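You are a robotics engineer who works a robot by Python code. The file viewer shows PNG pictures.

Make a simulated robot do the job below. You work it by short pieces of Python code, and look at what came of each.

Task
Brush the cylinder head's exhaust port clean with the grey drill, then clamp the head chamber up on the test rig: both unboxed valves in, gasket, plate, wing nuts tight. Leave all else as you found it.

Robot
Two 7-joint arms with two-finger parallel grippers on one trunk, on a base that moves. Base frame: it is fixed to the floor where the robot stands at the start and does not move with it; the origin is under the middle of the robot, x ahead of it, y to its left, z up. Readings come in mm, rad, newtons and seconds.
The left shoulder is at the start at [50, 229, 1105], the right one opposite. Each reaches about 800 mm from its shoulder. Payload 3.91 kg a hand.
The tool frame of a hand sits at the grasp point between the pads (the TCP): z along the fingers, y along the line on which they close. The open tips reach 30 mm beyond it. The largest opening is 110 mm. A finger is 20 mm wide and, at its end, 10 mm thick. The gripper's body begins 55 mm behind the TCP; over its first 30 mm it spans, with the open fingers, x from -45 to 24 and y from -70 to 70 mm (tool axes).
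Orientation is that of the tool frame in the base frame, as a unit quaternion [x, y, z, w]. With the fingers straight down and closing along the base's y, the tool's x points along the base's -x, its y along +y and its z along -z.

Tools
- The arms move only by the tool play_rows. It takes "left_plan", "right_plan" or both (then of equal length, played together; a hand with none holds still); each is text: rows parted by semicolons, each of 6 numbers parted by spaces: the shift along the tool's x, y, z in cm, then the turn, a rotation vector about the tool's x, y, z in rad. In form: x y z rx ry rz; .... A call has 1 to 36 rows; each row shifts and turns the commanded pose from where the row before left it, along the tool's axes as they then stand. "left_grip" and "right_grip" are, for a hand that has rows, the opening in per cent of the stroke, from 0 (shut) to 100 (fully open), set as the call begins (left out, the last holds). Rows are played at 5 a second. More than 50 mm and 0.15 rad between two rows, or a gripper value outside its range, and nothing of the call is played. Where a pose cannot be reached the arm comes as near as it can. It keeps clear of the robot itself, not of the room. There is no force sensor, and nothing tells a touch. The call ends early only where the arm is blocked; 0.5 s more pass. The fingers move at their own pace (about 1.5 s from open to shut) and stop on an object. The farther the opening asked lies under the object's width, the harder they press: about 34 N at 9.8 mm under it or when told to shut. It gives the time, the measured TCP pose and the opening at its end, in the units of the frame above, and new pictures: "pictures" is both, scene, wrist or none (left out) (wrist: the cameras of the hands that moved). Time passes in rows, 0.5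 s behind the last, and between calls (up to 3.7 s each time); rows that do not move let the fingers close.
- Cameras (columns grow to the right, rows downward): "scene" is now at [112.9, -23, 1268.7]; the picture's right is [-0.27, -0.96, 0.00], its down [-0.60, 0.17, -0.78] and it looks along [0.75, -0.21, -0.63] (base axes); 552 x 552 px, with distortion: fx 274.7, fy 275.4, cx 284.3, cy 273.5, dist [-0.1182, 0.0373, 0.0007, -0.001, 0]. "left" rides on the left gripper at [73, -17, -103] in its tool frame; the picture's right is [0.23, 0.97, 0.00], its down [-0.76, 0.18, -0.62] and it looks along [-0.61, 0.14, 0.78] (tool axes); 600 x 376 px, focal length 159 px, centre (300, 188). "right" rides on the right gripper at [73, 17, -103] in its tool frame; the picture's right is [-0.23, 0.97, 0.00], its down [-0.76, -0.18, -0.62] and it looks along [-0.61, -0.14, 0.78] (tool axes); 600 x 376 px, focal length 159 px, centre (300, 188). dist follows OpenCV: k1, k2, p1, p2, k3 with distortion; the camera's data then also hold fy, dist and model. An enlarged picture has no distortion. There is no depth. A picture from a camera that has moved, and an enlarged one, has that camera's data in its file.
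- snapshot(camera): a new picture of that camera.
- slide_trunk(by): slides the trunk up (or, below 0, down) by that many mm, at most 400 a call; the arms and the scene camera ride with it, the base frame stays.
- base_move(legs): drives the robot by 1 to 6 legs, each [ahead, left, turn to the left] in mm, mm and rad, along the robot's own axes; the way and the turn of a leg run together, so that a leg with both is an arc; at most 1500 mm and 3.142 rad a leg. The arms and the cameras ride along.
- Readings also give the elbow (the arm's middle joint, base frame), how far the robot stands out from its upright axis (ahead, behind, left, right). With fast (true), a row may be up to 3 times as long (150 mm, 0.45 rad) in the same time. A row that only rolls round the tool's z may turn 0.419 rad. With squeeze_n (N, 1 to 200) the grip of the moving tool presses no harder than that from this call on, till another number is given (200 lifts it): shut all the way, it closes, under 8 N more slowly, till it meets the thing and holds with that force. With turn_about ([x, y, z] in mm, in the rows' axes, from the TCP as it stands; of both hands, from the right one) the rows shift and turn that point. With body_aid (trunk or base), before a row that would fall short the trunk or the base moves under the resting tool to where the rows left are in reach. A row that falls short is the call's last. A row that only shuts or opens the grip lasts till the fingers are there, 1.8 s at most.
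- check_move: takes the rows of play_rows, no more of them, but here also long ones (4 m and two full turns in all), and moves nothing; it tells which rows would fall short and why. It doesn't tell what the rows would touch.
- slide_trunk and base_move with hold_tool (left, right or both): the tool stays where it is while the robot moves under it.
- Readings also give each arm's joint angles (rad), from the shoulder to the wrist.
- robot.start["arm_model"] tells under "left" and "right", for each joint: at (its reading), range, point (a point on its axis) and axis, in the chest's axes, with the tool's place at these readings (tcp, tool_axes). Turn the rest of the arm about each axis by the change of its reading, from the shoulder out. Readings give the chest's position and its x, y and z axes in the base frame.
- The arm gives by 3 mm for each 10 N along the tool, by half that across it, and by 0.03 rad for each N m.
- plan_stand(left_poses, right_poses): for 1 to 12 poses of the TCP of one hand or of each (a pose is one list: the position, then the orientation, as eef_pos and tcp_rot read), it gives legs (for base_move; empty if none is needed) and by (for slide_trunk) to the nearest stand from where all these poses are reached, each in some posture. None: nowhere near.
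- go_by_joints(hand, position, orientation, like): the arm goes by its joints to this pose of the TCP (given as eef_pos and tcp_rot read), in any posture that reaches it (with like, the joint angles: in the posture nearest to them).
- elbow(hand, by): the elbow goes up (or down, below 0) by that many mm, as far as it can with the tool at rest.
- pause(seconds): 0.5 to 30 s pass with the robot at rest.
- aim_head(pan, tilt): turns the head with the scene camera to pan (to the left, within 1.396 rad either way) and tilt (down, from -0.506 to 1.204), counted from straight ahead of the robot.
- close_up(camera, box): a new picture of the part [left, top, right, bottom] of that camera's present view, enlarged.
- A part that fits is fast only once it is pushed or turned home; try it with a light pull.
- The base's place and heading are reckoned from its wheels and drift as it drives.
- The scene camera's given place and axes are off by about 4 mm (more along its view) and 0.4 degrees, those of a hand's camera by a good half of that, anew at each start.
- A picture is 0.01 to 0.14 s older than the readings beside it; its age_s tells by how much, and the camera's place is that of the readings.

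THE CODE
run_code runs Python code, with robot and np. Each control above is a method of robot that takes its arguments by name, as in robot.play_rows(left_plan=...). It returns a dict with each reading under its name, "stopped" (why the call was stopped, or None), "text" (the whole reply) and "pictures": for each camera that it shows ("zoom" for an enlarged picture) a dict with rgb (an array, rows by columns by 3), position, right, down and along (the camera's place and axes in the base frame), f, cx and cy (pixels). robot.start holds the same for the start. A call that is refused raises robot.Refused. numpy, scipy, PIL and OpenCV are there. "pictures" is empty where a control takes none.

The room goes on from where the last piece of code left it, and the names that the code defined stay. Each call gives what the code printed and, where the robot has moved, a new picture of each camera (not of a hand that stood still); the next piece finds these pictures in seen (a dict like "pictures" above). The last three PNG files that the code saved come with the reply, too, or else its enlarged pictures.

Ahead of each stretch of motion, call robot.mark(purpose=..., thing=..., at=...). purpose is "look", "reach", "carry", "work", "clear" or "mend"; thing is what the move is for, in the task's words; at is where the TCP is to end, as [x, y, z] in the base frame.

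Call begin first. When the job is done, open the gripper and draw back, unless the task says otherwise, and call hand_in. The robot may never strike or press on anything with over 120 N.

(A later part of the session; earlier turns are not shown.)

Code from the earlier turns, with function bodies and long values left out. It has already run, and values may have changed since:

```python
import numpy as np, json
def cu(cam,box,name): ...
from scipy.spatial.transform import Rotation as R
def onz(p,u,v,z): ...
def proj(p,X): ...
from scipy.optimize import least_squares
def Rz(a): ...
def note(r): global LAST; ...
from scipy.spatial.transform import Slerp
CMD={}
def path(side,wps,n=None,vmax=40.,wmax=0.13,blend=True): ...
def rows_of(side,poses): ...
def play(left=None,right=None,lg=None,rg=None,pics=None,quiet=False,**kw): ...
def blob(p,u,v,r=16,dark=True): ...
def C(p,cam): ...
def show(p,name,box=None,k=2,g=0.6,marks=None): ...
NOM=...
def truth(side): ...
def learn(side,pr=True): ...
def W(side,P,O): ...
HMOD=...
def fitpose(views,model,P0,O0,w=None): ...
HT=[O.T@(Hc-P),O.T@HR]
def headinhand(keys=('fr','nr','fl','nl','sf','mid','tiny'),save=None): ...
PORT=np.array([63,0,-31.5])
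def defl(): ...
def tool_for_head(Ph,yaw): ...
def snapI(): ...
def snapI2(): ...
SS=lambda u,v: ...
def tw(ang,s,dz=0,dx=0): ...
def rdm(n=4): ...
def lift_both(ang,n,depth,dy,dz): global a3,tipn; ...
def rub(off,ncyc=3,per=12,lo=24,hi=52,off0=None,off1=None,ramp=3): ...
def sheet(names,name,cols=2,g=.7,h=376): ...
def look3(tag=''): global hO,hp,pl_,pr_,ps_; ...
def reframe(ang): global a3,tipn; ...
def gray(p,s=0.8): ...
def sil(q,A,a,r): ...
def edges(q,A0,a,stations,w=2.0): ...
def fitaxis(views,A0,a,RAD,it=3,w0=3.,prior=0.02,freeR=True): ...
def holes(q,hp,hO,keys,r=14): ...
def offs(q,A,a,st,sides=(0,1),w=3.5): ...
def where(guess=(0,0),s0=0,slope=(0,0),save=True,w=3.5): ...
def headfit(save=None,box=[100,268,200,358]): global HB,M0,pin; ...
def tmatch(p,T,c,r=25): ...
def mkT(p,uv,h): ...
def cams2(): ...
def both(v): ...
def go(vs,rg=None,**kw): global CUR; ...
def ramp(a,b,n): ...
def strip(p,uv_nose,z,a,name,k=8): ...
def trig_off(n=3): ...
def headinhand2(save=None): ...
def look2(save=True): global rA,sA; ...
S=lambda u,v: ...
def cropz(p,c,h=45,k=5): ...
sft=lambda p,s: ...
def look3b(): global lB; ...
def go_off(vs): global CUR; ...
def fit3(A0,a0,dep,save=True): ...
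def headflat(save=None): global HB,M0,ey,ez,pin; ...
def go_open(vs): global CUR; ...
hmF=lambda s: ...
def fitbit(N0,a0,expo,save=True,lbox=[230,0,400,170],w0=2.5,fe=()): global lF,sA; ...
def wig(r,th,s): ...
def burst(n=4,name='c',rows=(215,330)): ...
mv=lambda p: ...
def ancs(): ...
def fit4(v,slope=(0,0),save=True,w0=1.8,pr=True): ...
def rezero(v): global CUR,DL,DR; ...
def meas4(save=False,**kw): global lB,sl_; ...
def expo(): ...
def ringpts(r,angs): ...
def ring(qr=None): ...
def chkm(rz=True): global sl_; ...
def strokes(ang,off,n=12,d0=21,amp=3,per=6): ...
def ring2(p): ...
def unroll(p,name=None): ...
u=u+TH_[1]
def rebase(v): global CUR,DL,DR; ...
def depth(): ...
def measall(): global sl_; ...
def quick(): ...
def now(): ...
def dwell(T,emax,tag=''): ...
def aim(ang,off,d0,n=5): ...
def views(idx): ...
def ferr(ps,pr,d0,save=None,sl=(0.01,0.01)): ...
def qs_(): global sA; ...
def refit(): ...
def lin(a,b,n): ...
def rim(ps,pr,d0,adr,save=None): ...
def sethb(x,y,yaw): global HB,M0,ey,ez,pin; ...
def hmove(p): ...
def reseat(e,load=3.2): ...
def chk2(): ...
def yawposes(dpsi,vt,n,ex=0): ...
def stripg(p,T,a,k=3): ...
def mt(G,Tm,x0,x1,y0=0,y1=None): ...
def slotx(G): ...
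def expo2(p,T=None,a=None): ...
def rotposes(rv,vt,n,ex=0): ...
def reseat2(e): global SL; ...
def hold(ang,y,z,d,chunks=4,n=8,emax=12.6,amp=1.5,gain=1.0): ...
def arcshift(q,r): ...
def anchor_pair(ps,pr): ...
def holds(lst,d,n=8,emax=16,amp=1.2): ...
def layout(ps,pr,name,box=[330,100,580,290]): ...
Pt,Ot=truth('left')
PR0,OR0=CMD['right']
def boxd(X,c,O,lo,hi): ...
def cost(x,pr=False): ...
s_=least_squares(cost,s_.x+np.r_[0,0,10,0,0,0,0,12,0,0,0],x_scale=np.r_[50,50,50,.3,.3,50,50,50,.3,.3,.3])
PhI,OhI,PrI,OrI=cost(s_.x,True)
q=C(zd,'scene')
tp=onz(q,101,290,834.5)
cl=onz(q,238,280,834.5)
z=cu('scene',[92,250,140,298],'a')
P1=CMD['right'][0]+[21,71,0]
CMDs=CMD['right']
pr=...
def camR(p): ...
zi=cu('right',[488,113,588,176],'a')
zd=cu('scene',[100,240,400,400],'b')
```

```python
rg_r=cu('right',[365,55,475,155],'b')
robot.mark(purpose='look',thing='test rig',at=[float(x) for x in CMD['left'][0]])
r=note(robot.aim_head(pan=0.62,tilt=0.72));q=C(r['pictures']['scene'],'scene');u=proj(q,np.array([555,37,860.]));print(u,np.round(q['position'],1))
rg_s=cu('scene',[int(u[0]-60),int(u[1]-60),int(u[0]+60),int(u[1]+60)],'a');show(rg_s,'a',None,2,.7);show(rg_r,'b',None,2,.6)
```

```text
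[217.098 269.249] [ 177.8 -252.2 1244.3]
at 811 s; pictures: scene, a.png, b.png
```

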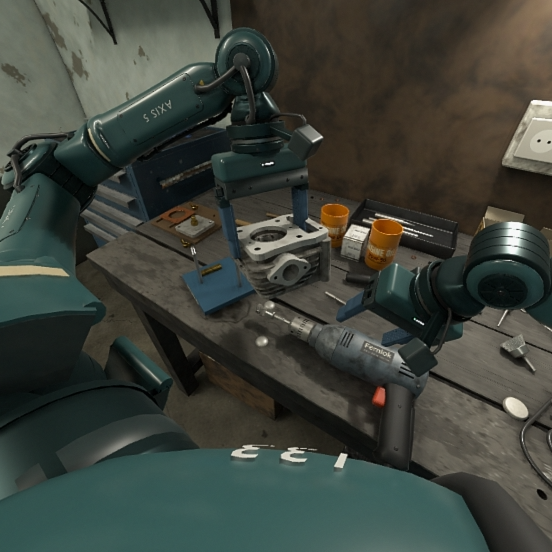

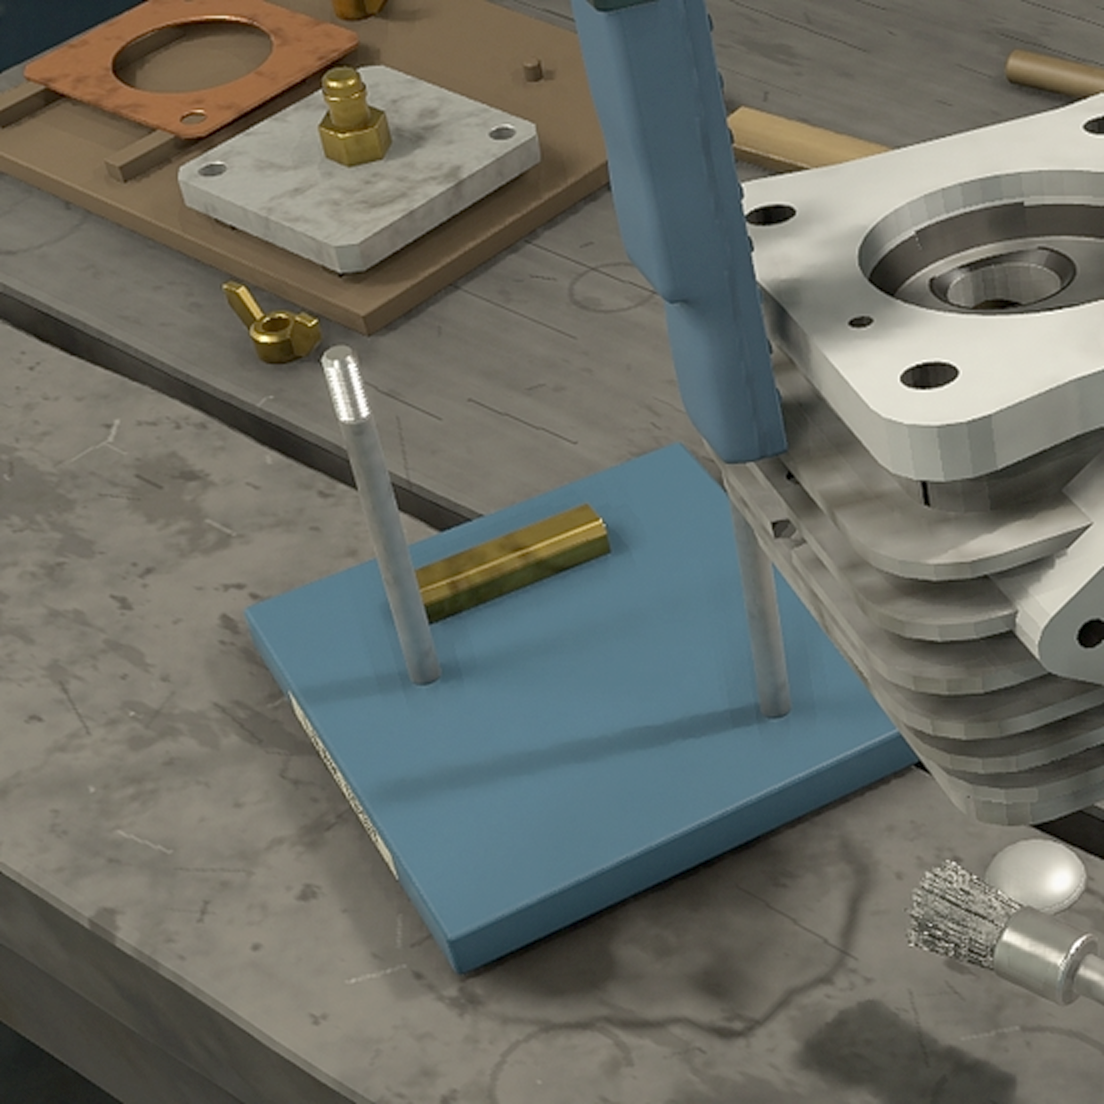

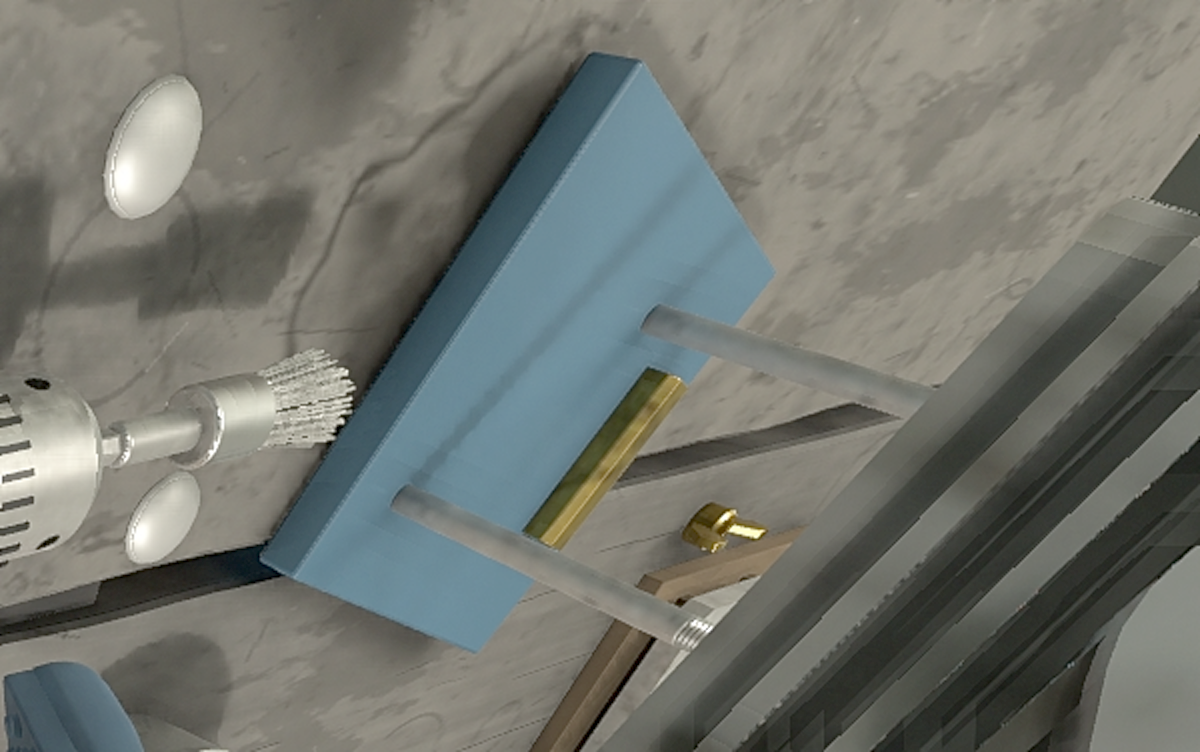

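```python
D2=lambda u,v,k=2,o=(0,0):((u+.5)/k-.5+o[0],(v+.5)/k-.5+o[1])
qs,qr=C(rg_s,'scene'),C(rg_r,'right')
def tri2(obs):
    f=lambda X:np.concatenate([(proj(q,X)-np.array(u))/q['f']*np.linalg.norm(X-q['position']) for q,u in obs]);X0=onz(obs[0][0],*obs[0][1],820);s=least_squares(f,X0);return s.x,s.fun.round(1)
SA,e1=tri2([(qs,D2(426,676)),(qr,D2(655,321))]);SB,e2=tri2([(qs,D2(775,709)),(qr,D2(406,501))]);print(SA.round(1),e1,SB.round(1),e2,np.linalg.norm(SA-SB))
def fitvert(views,X,r=4.,it=3,freeR=True):
    up=np.array([0,0,1.]);X=np.array([X[0],X[1],0.])
    for k in range(it):
        obs=[(q,edges(q,X,up,[(z,'s',r) for z in zs],2.0 if k==0 else 1.0)) for q,zs in views]
        def f(x): return np.r_[[((proj(q,sil(q,np.array([x[0],x[1],s]),up,x[2])[sg])-u)@n)/sc for q,ob in obs for s,key,sg,u,n,sc,d in ob],(0.02 if freeR else 10)*(x[2]-r),0.01*(x[:2]-X[:2])]
        s_=least_squares(f,[X[0],X[1],r],loss='cauchy',f_scale=.2);X=np.r_[s_.x[:2],0];r=s_.x[2]
    return X[:2],r,float(np.median(np.abs(s_.fun)))
A2=fitvert([(qs,range(825,895,6)),(qr,range(825,870,5))],SA);B2=fitvert([(qs,range(822,860,4)),(qr,range(825,885,6))],SB);print(A2,B2,np.linalg.norm(A2[0]-B2[0]))
d=B2[0]-A2[0];print('yaw',np.arctan2(d[1],d[0])-np.arctan2(-62,68),'centre',(A2[0]+B2[0])/2)
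for z in (910,914,918): print(z,np.round(proj(qs,np.r_[A2[0],z])*2+.5,1))
for nm,uv in (('nl',(247,609)),('nr',(451,940)),('fl',(681,443))): print(nm,onz(qs,*D2(*uv),SA[2]).round(1))
print('key',[onz(qs,*D2(*uv),SA[2]).round(1) for uv in ((430,620),(611,551))],tri2([(qs,D2(611,551)),(qr,D2(523,533))]),tri2([(qs,D2(588,504)),(qr,D2(560,549))]))
Pt,Ot=truth('left');Hh=(Pt+Ot@HT[0],Ot@HT[1]);show(qs,'a',None,2,.7,[np.array([Hh[0]+Hh[1]@np.array(HMOD[k],float) for k in HMOD]),np.array([np.r_[s[0],z] for s in (A2,B2) for z in (SA[2],860,914)])])
```

```text
[546.  81. 815.] [ 0.2 -0.4 -0.1 -0.3] [565.3  -8.8 815. ] [ 0.2 -0.6 -0.2 -0.5] 91.84844094981891
(array([546.169,  81.507]), np.float64(3.8351005818276236), 0.15279830940900624) (array([565.444,  -9.098]), np.float64(3.6678707232970154), 0.13157833510135913) 92.63256547968007
yaw -0.6219079325654355 centre [555.807  36.204]
910 [343. 373.]
914 [339.2 358.9]
918 [335.3 344.6]
nl [551.9 139.6 815. ]
nr [470.8  26.7 815. ]
fl [654.3  65.7 815. ]
key [array([564.4,  91.7, 815. ]), array([605.2,  60.8, 815. ])] (array([605.883,  61.385, 814.129]), array([-0.1,  0.1,  0. ,  0.1])) (array([611.825,  70.535, 822.993]), array([-0.3,  0.6,  0.1,  0.5]))
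at 811 s; pictures: a.png
```

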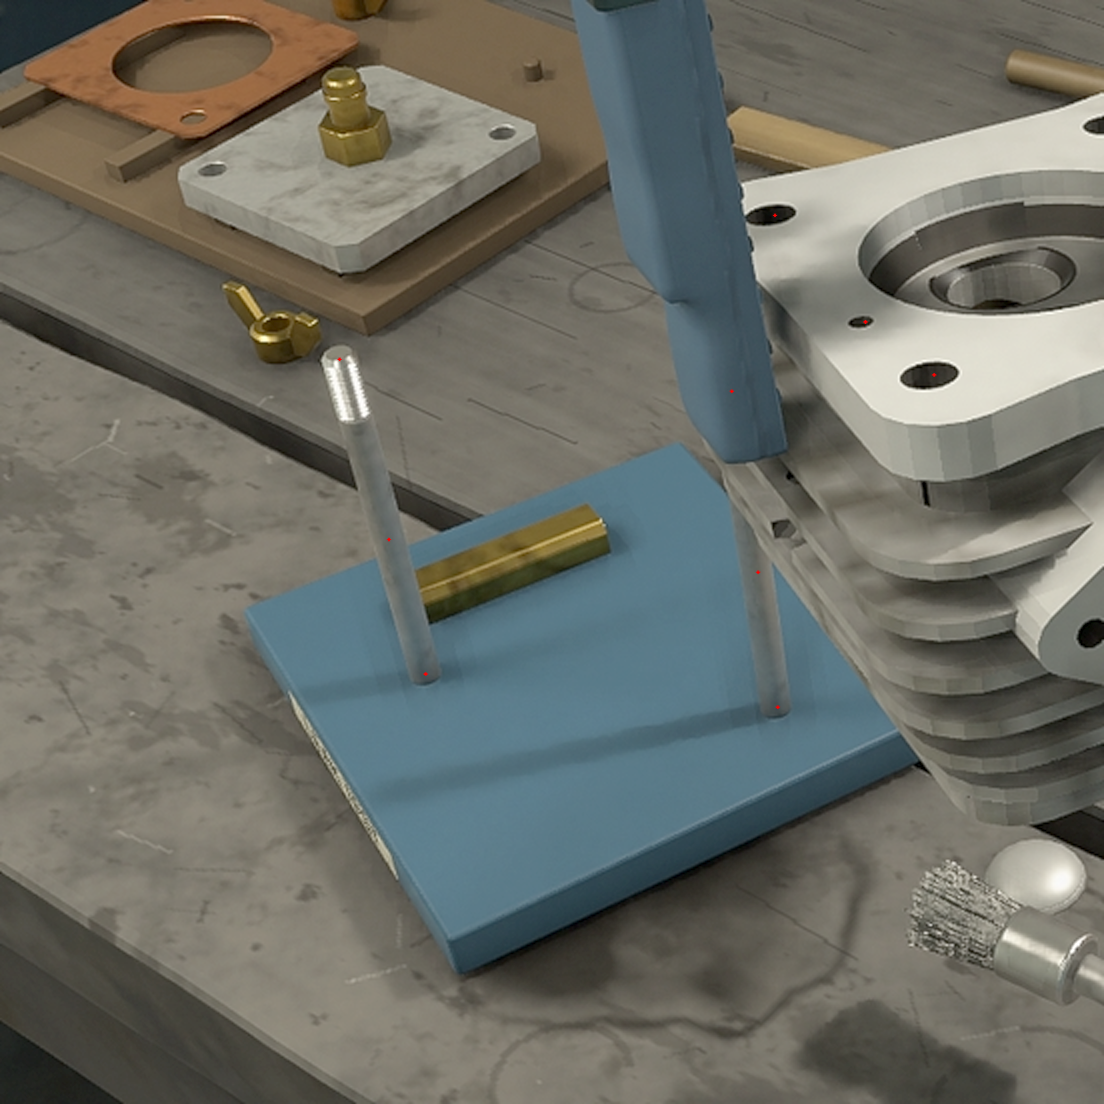

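```python
STA=np.array([546.1,81.2]);STB=np.array([565.3,-8.9]);RC=(STA+STB)/2;d=STB-STA;RY=np.arctan2(d[1],d[0])-np.arctan2(-62,68);print(RC,RY)
RIGP={'fl':tri2([(qs,D2(681,443)),(qr,D2(477,652))])[0],'nl':tri2([(qs,D2(247,609)),(qr,D2(775,272))])[0],'nr':tri2([(qs,D2(451,940)),(qr,D2(640,61))])[0]};RIGP['fr']=RIGP['fl']+RIGP['nr']-RIGP['nl'];print({k:v.round(1) for k,v in RIGP.items()})
learn('left');Pg,Og=W('left',*tool_for_head([*RC,1001],RY))
P0,O0=CMD['left'];Om=Slerp([0,1],R.from_matrix([O0,Og]))(.8).as_matrix()
pl=path('left',[(Pg+[-12,-25,20],Om),(Pg+[0,0,8],Og),(Pg,Og)],vmax=35,wmax=.135);print(len(pl));print(robot.check_move(left_plan=rows_of('left',pl))['text'])
robot.mark(purpose='carry',thing='cylinder head, onto the test rig',at=[float(x) for x in Pg-[0,0,107]])
play(left=pl);headinhand(keys=('fr','nr','fl','nl','sf','mid'));learn('left')
Pt,Ot=truth('left');Hh=(Pt+Ot@HT[0],Ot@HT[1]);print(Hh[0].round(2),R.from_matrix(Hh[1]@Rz(-RY)).as_rotvec().round(4))
q=C(robot.snapshot(camera='scene')['pictures']['scene'],'scene');u=proj(q,np.array([555,37,940.]))
hs=cu('scene',[int(u[0]-55),int(u[1]-55),int(u[0]+55),int(u[1]+55)],'a');hr=cu('right',[385,55,505,165],'b');hl=cu('left',[190,20,430,170],'c')
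mk=lambda:[np.array([Hh[0]+Hh[1]@np.array(HMOD[k],float) for k in HMOD]),np.array([np.r_[s,z] for s in (STA,STB) for z in (815,860,915.3)]),np.array(list(RIGP.values()))]
show(C(hs,'scene'),'a',None,2,.7,mk());show(C(hr,'right'),'b',None,2,.6,mk());show(C(hl,'left'),'c',None,2,.7,mk())
```

```text
[555.7   36.15] -0.6215631708695473
{'fl': array([656.1,  67.2, 812.8]), 'nl': array([552.5, 140.7, 813.3]), 'nr': array([471.4,  27.5, 813.4]), 'fr': array([574.9, -46. , 812.9])}
left true [ 483.32 -118.55 1041.25] cmd-true [-1.14 -4.9  -0.84] [-0.001  0.002  0.001]
15
every row is in reach
left pos [ 551.    35.7 1012.5] dP [-2.7  3.8  1.2] dR [ 0.001  0.005 -0.004] w 92.0 q [ 1.63  1.41 -1.25  1.83 -1.45  1.92  0.1 ]
head in tool [ 0.95 -0.02 11.08] [-0.001 -0.011  0.001] rms 0.05
left true [ 552.84   36.   1012.21] cmd-true [ 0.86 -4.13 -0.92] [-0.001 -0.004  0.003]
[ 553.63   35.4  1001.13] [-0.     0.009 -0.002]
at 815 s; pictures: scene, left, a.png, b.png, c.png
```

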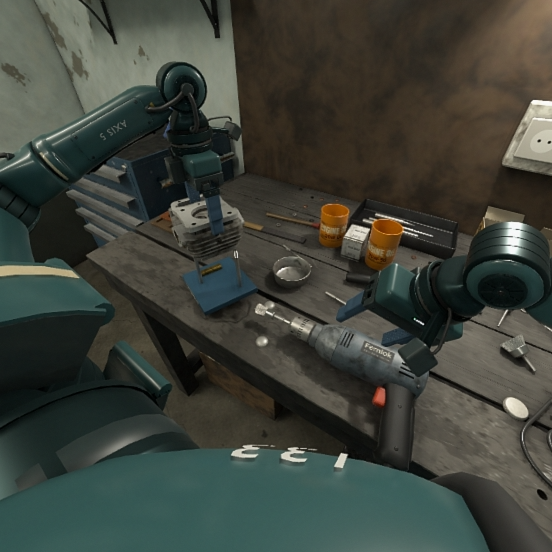

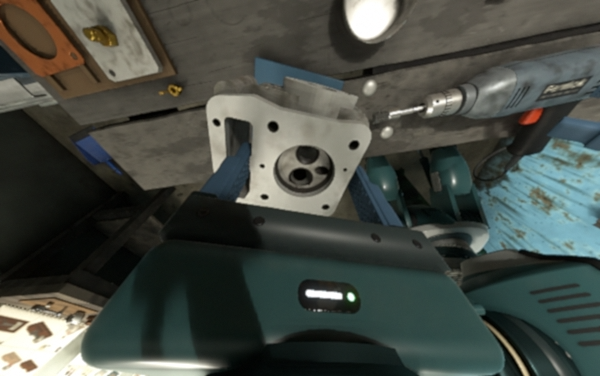

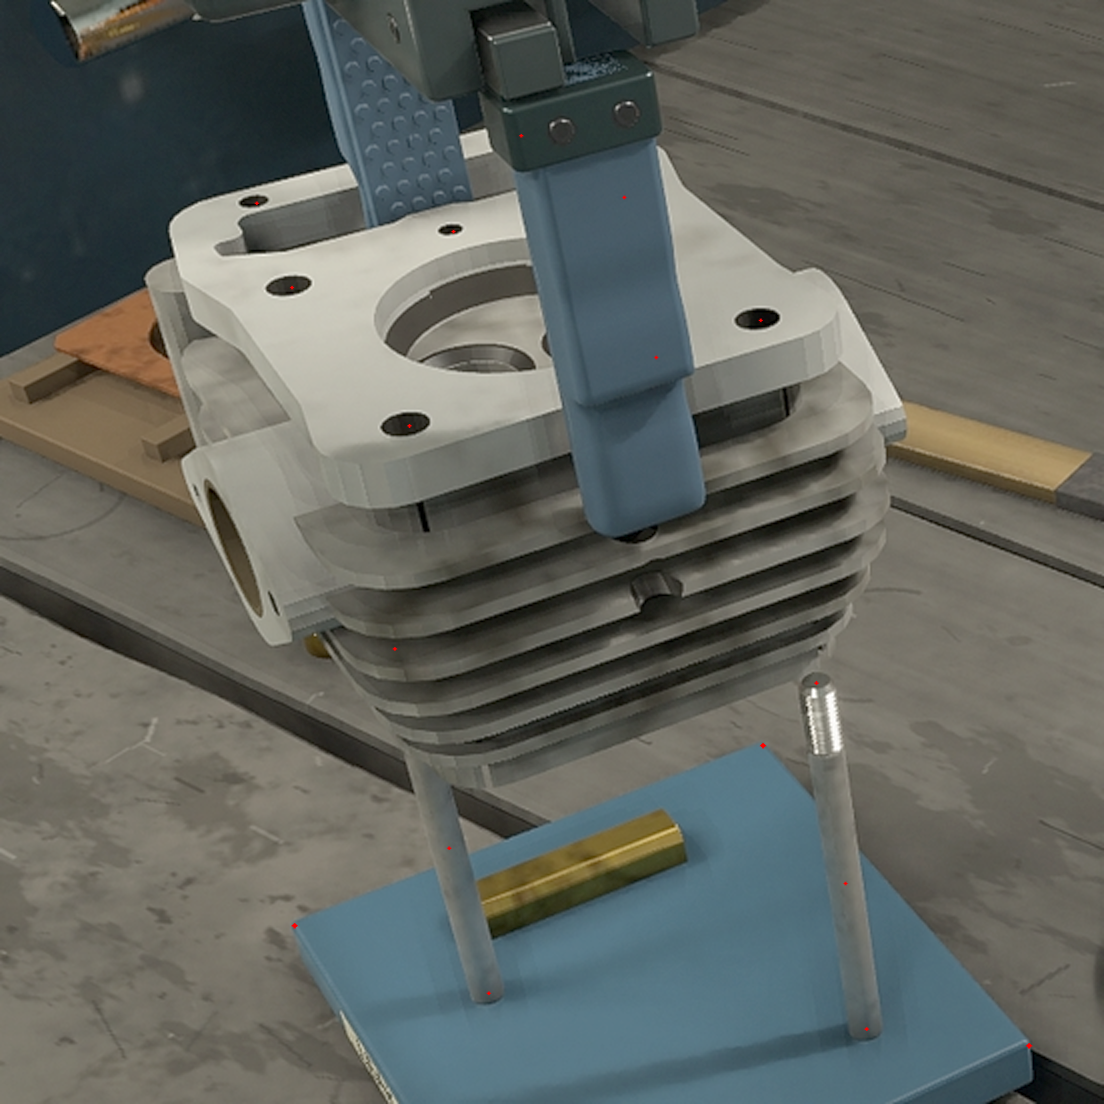

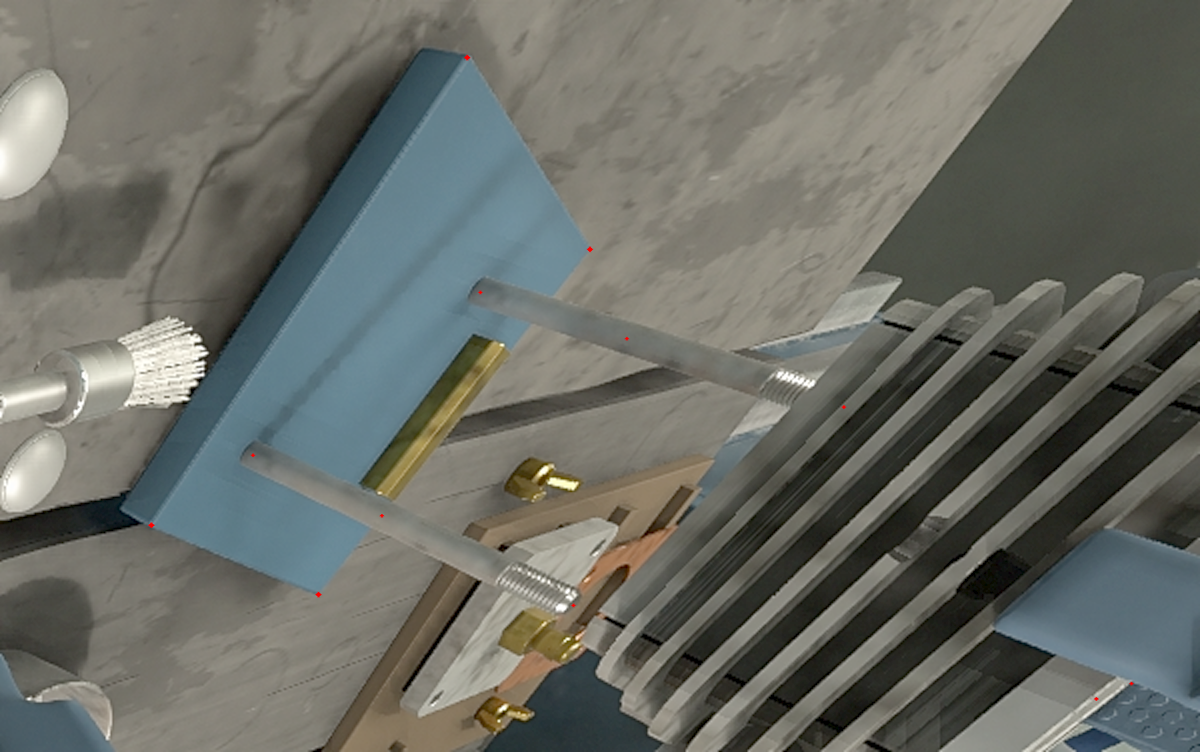

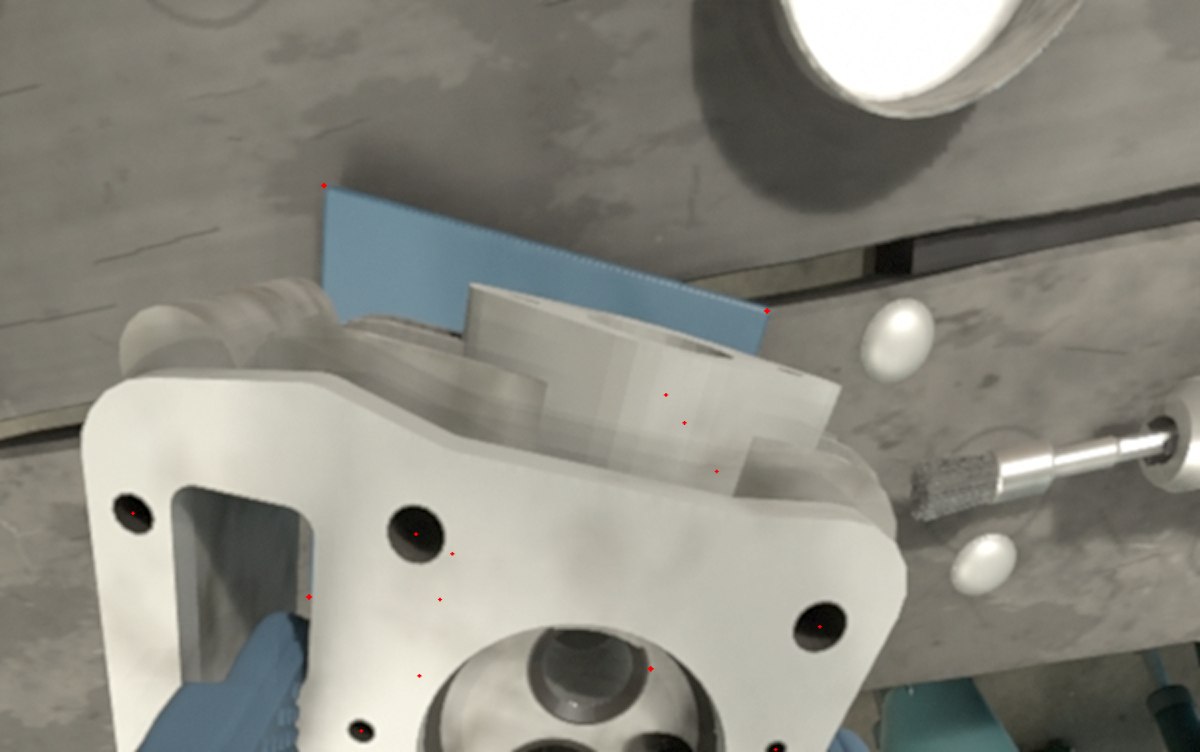

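```python
BI=np.array([0.18,-0.41])
def headto(z,dxy=(0,0),dyaw=0): return W('left',*tool_for_head([*(RC+BI+dxy),z],RY+dyaw))
def headnow(pr=True):
    headinhand(keys=('fr','nr','fl','nl','sf','mid'));Pt,Ot=truth('left');P,O=Pt+Ot@HT[0],Ot@HT[1]
    eA=P+O@[-34,31,-78.3];eB=P+O@[34,-31,-78.3]
    print('deck z %.1f'%P[2],'A err',(eA[:2]-STA-BI).round(2),'B err',(eB[:2]-STB-BI).round(2),'tilt',R.from_matrix(O@Rz(-RY)).as_rotvec().round(4),'defl',defl()[0]);return P,O
play(left=path('left',[headto(995.8)],n=3),quiet=True);Hh=headnow();learn('left')
hs=cu('scene',[int(u[0]-55),int(u[1]-55),int(u[0]+55),int(u[1]+55)],'a');hr=cu('right',[425,110,485,165],'b')
mk=lambda:[np.array([Hh[0]+Hh[1]@np.array(HMOD[k],float) for k in HMOD]+[Hh[0]+Hh[1]@[x,y,-78.3] for x,y in ((34,-31),(-34,-31))]),np.array([np.r_[s,z] for s in (STA,STB) for z in (815,860,915.3)])]
show(C(hs,'scene'),'a',None,2,.7,mk());show(C(hr,'right'),'b',None,2,.6,mk())
```

```text
head in tool [ 0.95 -0.02 11.08] [-0.001 -0.011  0.   ] rms 0.06
deck z 995.7 A err [0.52 1.46] B err [1.05 1.68] tilt [ 0.    -0.002  0.006] defl [-0.2  5.7  0.8]
left true [ 555.62   37.9  1006.79] cmd-true [ 0.24 -5.69 -0.84] [-0.002 -0.002 -0.003]
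at 816 s; pictures: scene, left, a.png, b.png
```

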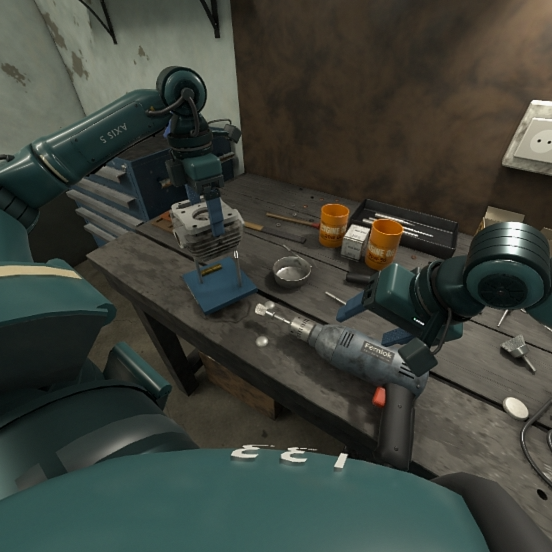

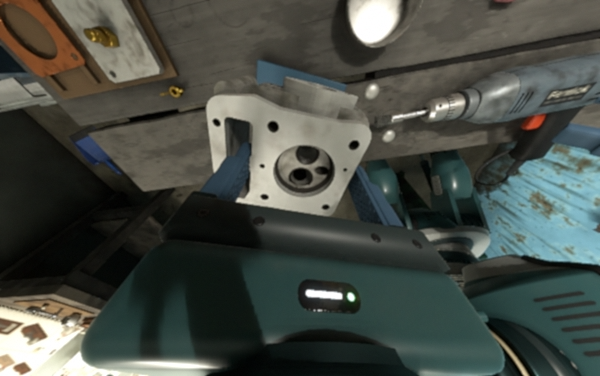

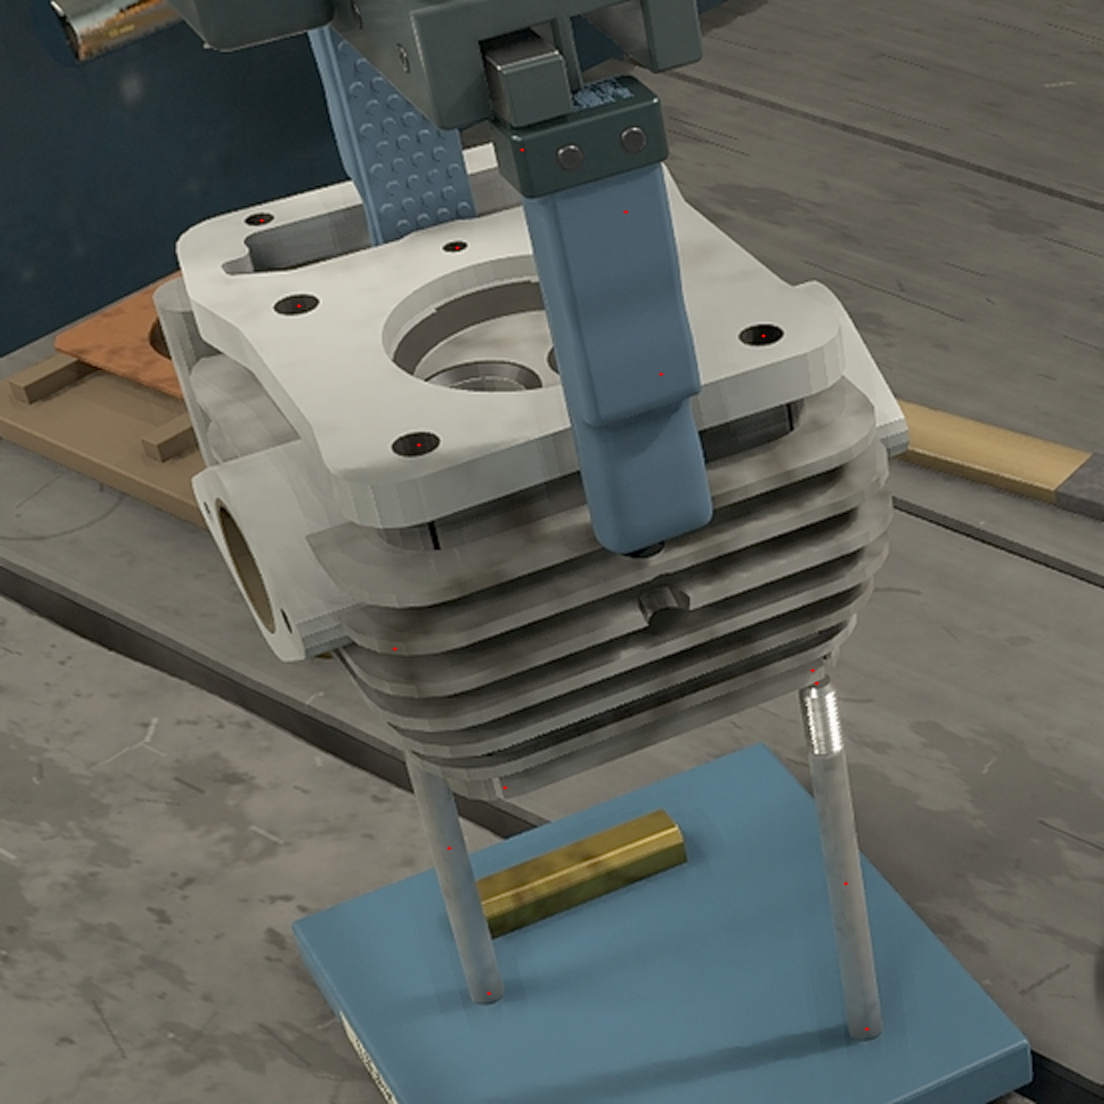

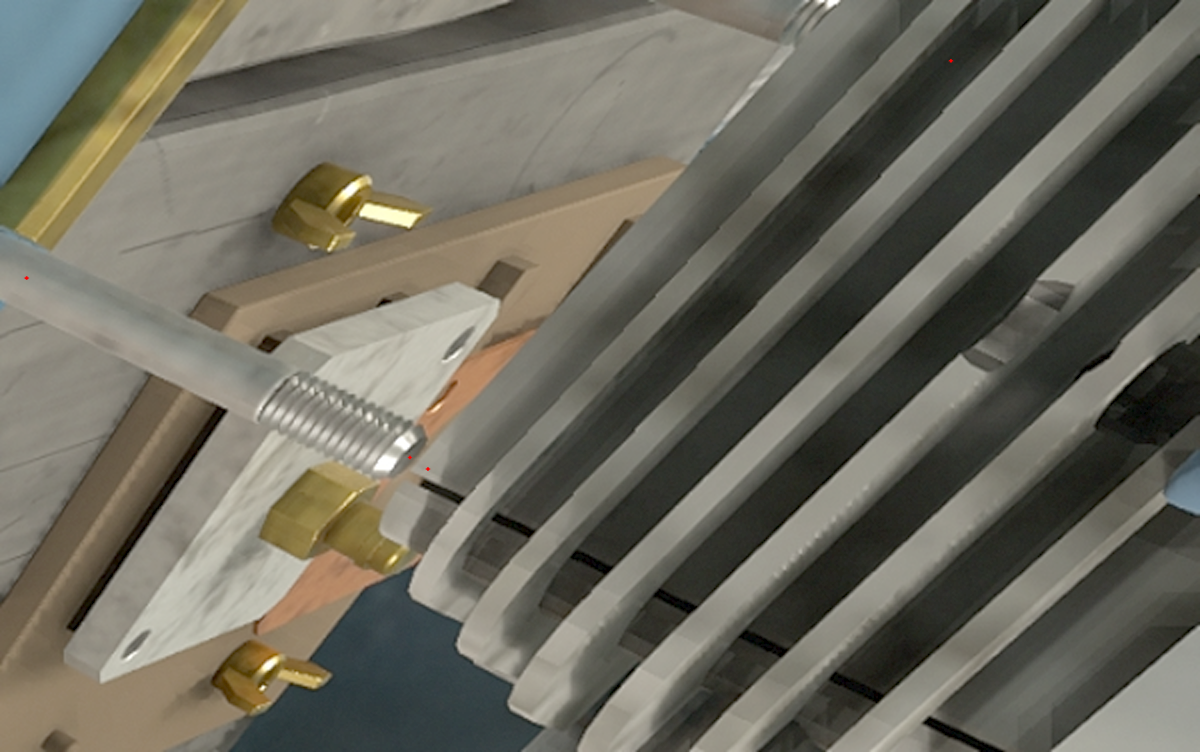

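```python
play(left=[headto(995.2),headto(994.4)],quiet=True);Hh=headnow()
e=Hh[0][:2]+ (Hh[1]@[0,0,-78.3])[:2]-RC-BI;print(e.round(2))
dxy=-e*0.8 if np.linalg.norm(e)>.3 else np.zeros(2)
play(left=[headto(994.0,dxy),headto(992.5,dxy),headto(990.5,dxy),headto(989,dxy)],quiet=True);Hh=headnow()
hr=cu('right',[425,110,485,165],'b')
```

```text
head in tool [ 0.94 -0.02 11.1 ] [-0.001 -0.011  0.001] rms 0.05
deck z 995.4 A err [-0.89 -1.94] B err [-1.33 -1.93] tilt [-0.005  0.001 -0.005] defl [-1.3  4.2  1.9]
[-1.11 -1.93]
head in tool [ 0.95 -0.02 11.08] [-0.001 -0.011  0.   ] rms 0.06
deck z 988.5 A err [ 0.18 -1.09] B err [-0.09 -1.05] tilt [-0.004  0.004 -0.003] defl [-0.7  3.5  0.3]
at 818 s; pictures: scene, left, b.png
```

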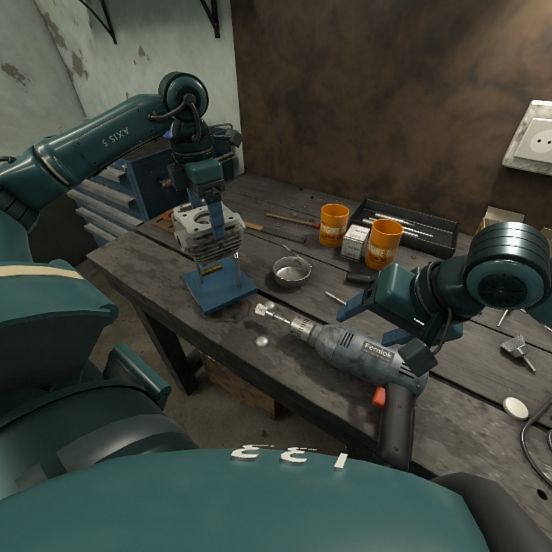

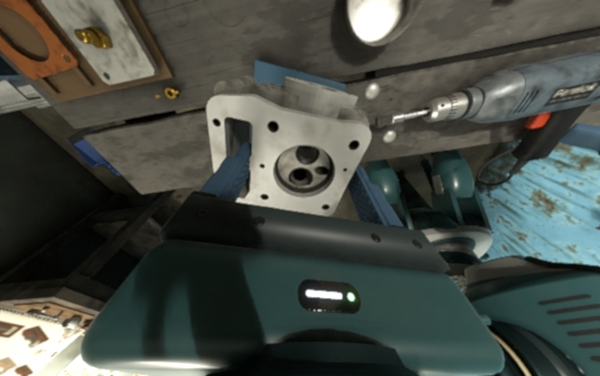

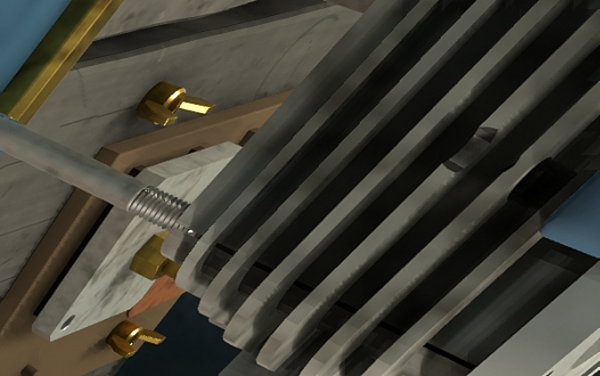

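```python
play(left=[headto(z,dxy) for z in (986,980,972,964,958,955)],quiet=True);Hh=headnow()
if abs(Hh[0][2]-955)<2.5:
    play(left=[headto(z,dxy) for z in (951,942,930,918,908,901,896.5,894,892.8)],quiet=True);Hh=headnow()
q=C(robot.snapshot(camera='scene')['pictures']['scene'],'scene');u=proj(q,np.array([555,37,870.]))
hs=cu('scene',[int(u[0]-50),int(u[1]-50),int(u[0]+50),int(u[1]+50)],'a');show(hs,'a',None,1.6,.7)
```

```text
head in tool [ 0.96 -0.02 11.09] [-0.001 -0.011  0.001] rms 0.06
deck z 955.8 A err [-0.27  0.2 ] B err [-0.43  0.27] tilt [-0.002  0.001 -0.002] defl [-1.4  4.6  1.6]
head in tool [ 0.52 -0.09 11.08] [-0.    -0.015  0.006] rms 0.74
deck z 892.5 A err [1.1  0.54] B err [0.58 0.53] tilt [ 0.001  0.    -0.005] defl [0.  4.4 0.6]
at 821 s; pictures: scene, left, a.png
```

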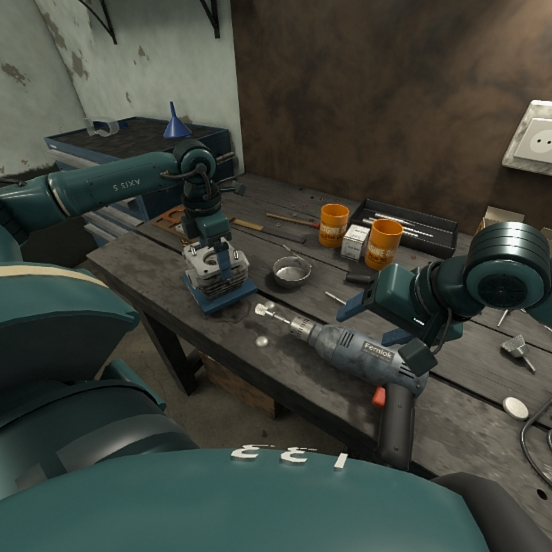

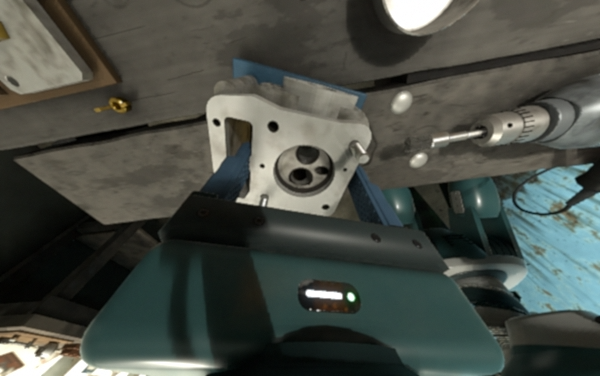

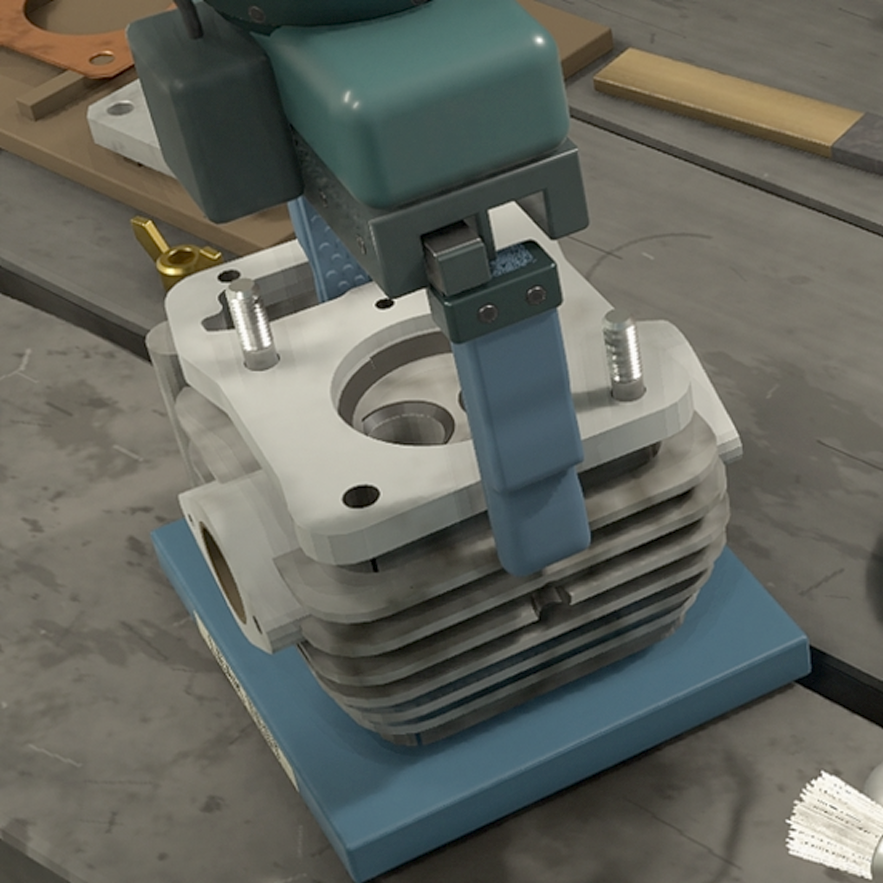

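```python
play(left=[headto(891.6,dxy)],quiet=True)
P0,O0=CMD['left'];Pp=P0+np.array([-45,40,105.])
robot.mark(purpose='clear',thing='cylinder head',at=[float(x) for x in Pp])
pl=[(P0,O0)];pl+=path('left',[(P0+[0,0,50],O0),(Pp,O0)],n=7)
r=play(left=pl,lg=90);print(r['text'])
lz=cu('left',[200,40,420,200],'b');hs=cu('scene',[int(u[0]-50),int(u[1]-50),int(u[0]+50),int(u[1]+50)],'a');show(hs,'a',None,1.6,.7)
sheet(['v_l1','v_l2','v_s1','zb'],'c',cols=2,h=450)
```

```text
left pos [ 510.7   76.2 1007.7] dP [-0.7  4.3  0.9] dR [-0.001  0.001 -0.003] w 99.1 q [ 1.55  1.61 -1.18  1.95 -1.42  1.9   0.02]
clock: 824.6
left_eef_pos: [510.7, 76.2, 1007.7]
left_tcp_rot: [0.952, -0.306, 0.008, 0.003]
left_gripper_width: 99.1
left_joint angles: [1.553, 1.609, -1.178, 1.95, -1.424, 1.901, 0.021]
left_elbow: [273.4, 229.9, 1093.6]
right_eef_pos: [450.8, -293.1, 936.4]
right_tcp_rot: [-0.011, 0.965, 0.232, 0.121]
right_gripper_width: 73.2
right_joint angles: [1.417, 0.309, -1.367, 1.953, 1.363, -1.257, 1.328]
right_elbow: [323.3, -658.7, 1043.5]
left joints allow a turn about the tool's z of: [2.967, -2.967]
trunk travel left (down, up): [-304.0, 199.0]
robot x, y, heading: [74.0, -272.8, -0.273]
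stands out: [427.0, 295.0, 597.0, 361.0]
chest position: [70.2, -273.8, 1084.1]
chest axes: [[0.9624, -0.2717, 0.0], [0.2717, 0.9624, 0.0], [0.0, 0.0, 1.0]]
head pan, tilt: [0.62, 0.721]
at 825 s; pictures: scene, left, b.png, a.png, c.png
```

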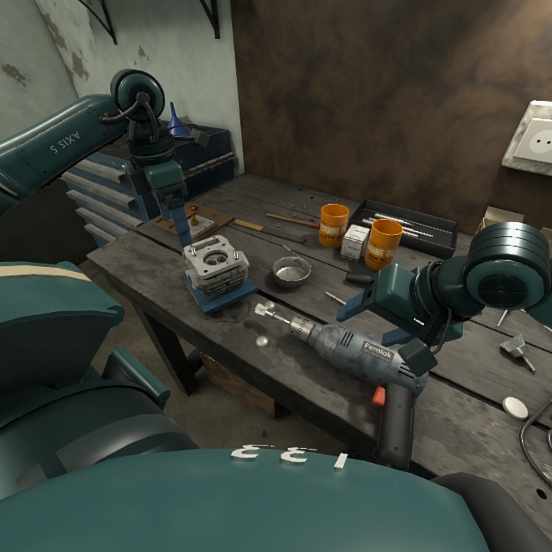

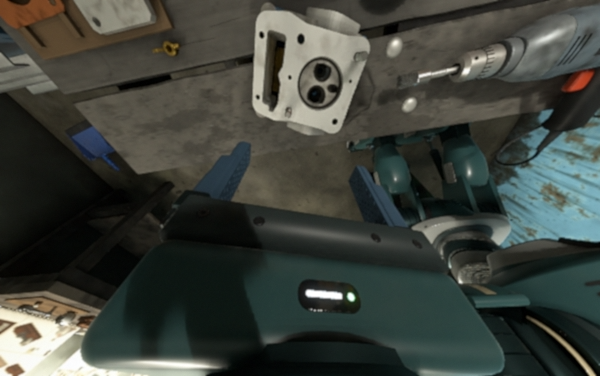

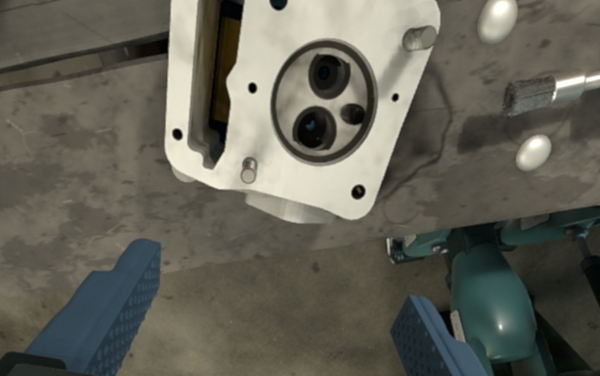

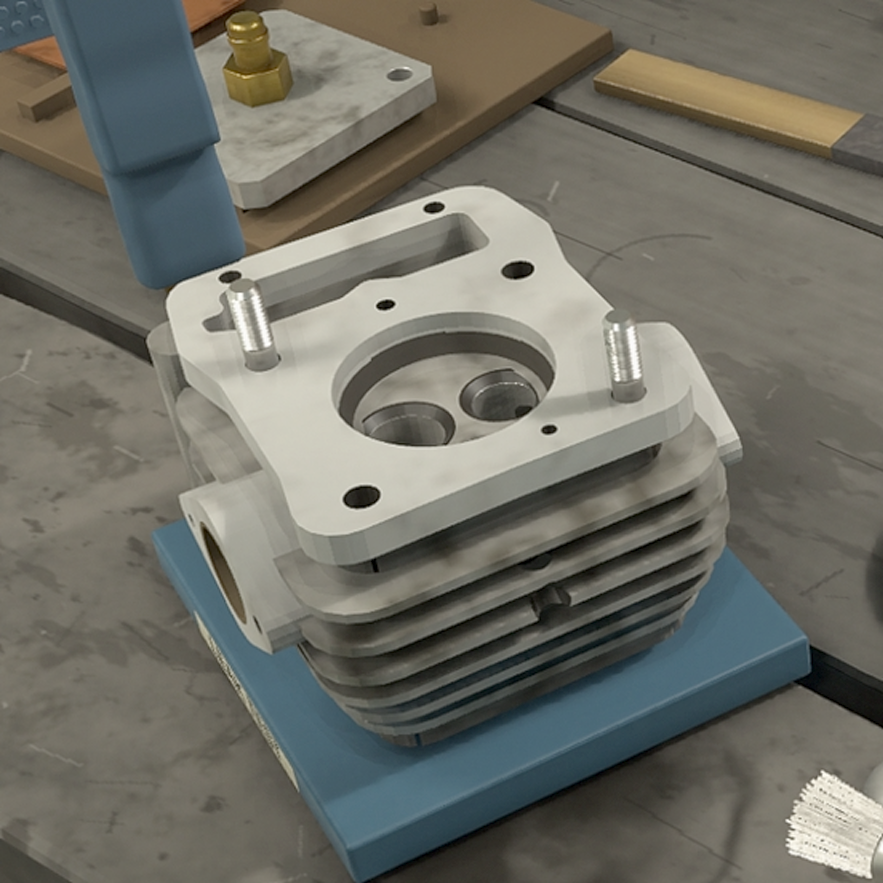

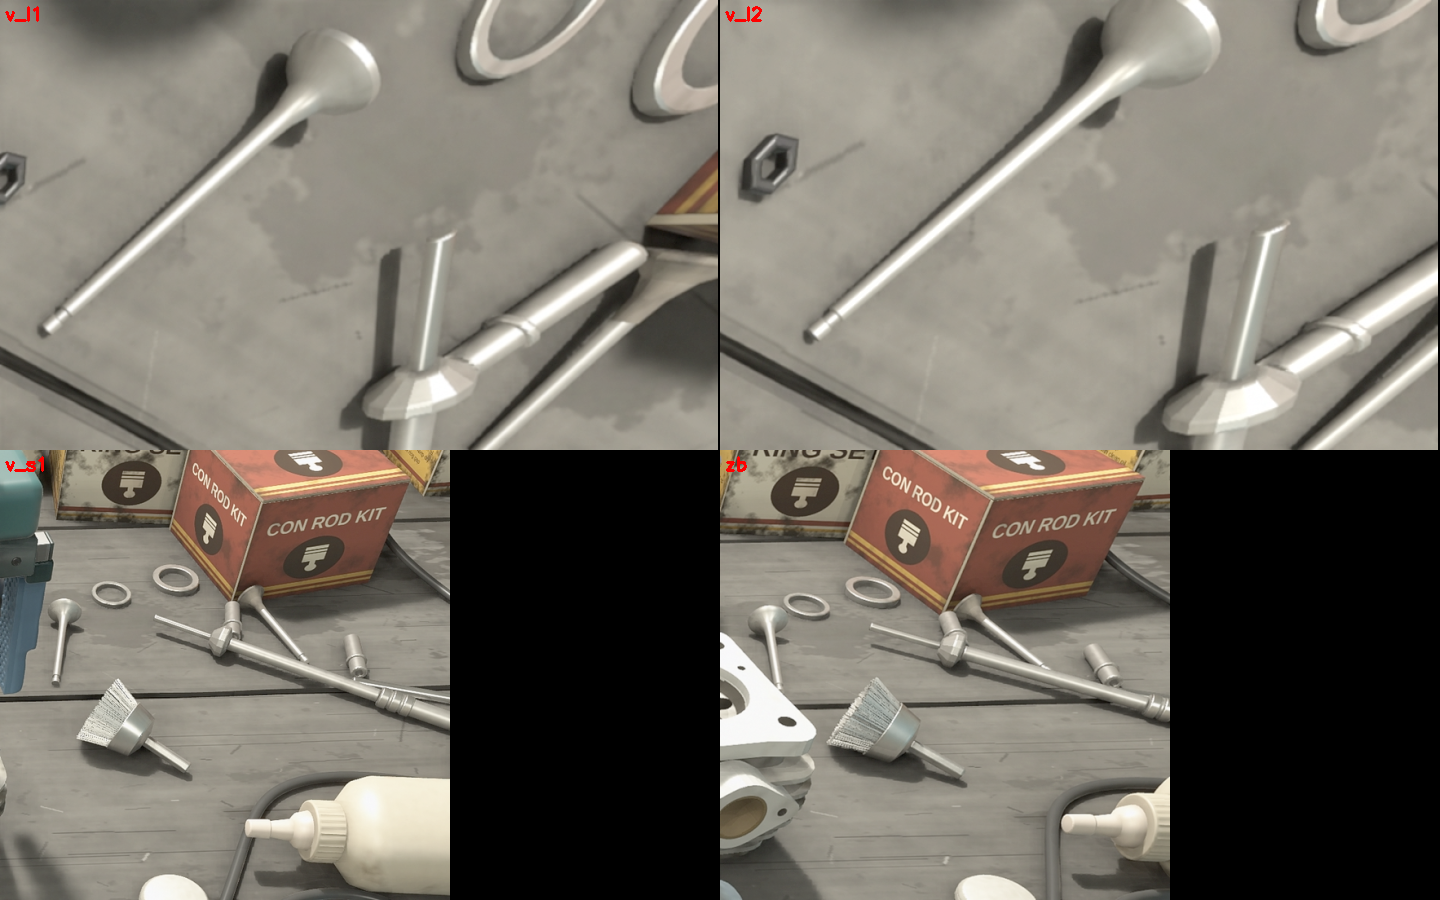

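```python
lz=cu('left',[245,0,385,140],'b');ql=C(lz,'left');qs=C(hs,'scene')
KEYS=('nr','fl','sn','sf','mid','tiny')
def deckfit(views,P,O,r=13,w=None):
    obs=[]
    for z,q,ks in views:
        obs.append((q,{k:np.array(blob(z,*proj(q,P+O@np.array(HMOD[k],float)),r+(6 if k in('nr','fl') else 0))[:2]) for k in ks}))
    return fitpose(obs,HMOD,P,O) if w is None else fitpose(obs,HMOD,P,O,w=w)
P,O=np.r_[RC,892.],Rz(RY)
for vw in ([(lz,ql,KEYS)],[(hs,qs,('nr','fl','sf','mid','tiny'))]):
    P1,O1,e=deckfit(vw,P,O);P1,O1,e=deckfit(vw,P1,O1);print(P1.round(2),R.from_matrix(O1).as_rotvec().round(4),round(e,2))
    if vw[0][0] is lz: HR=(P1,O1)
P1,O1=HR
cir=lambda x,z,r:np.array([P1+O1@[x+r*np.cos(t),r*np.sin(t),z] for t in np.arange(0,6.28,.35)])
show(ql,'b',[200,110,420,300],5,.45,[cir(13.1,-12,10.5),cir(-12.4,-12,11.75),cir(13.1,-37,2.6),cir(-12.4,-37,2.6),cir(0,0,25)])
```

```text
[555.52  36.74 893.04] [ 0.     0.002 -0.623] 0.05
[555.24  35.83 893.52] [-0.001  0.001 -0.624] 0.02
at 825 s; pictures: b.png
```

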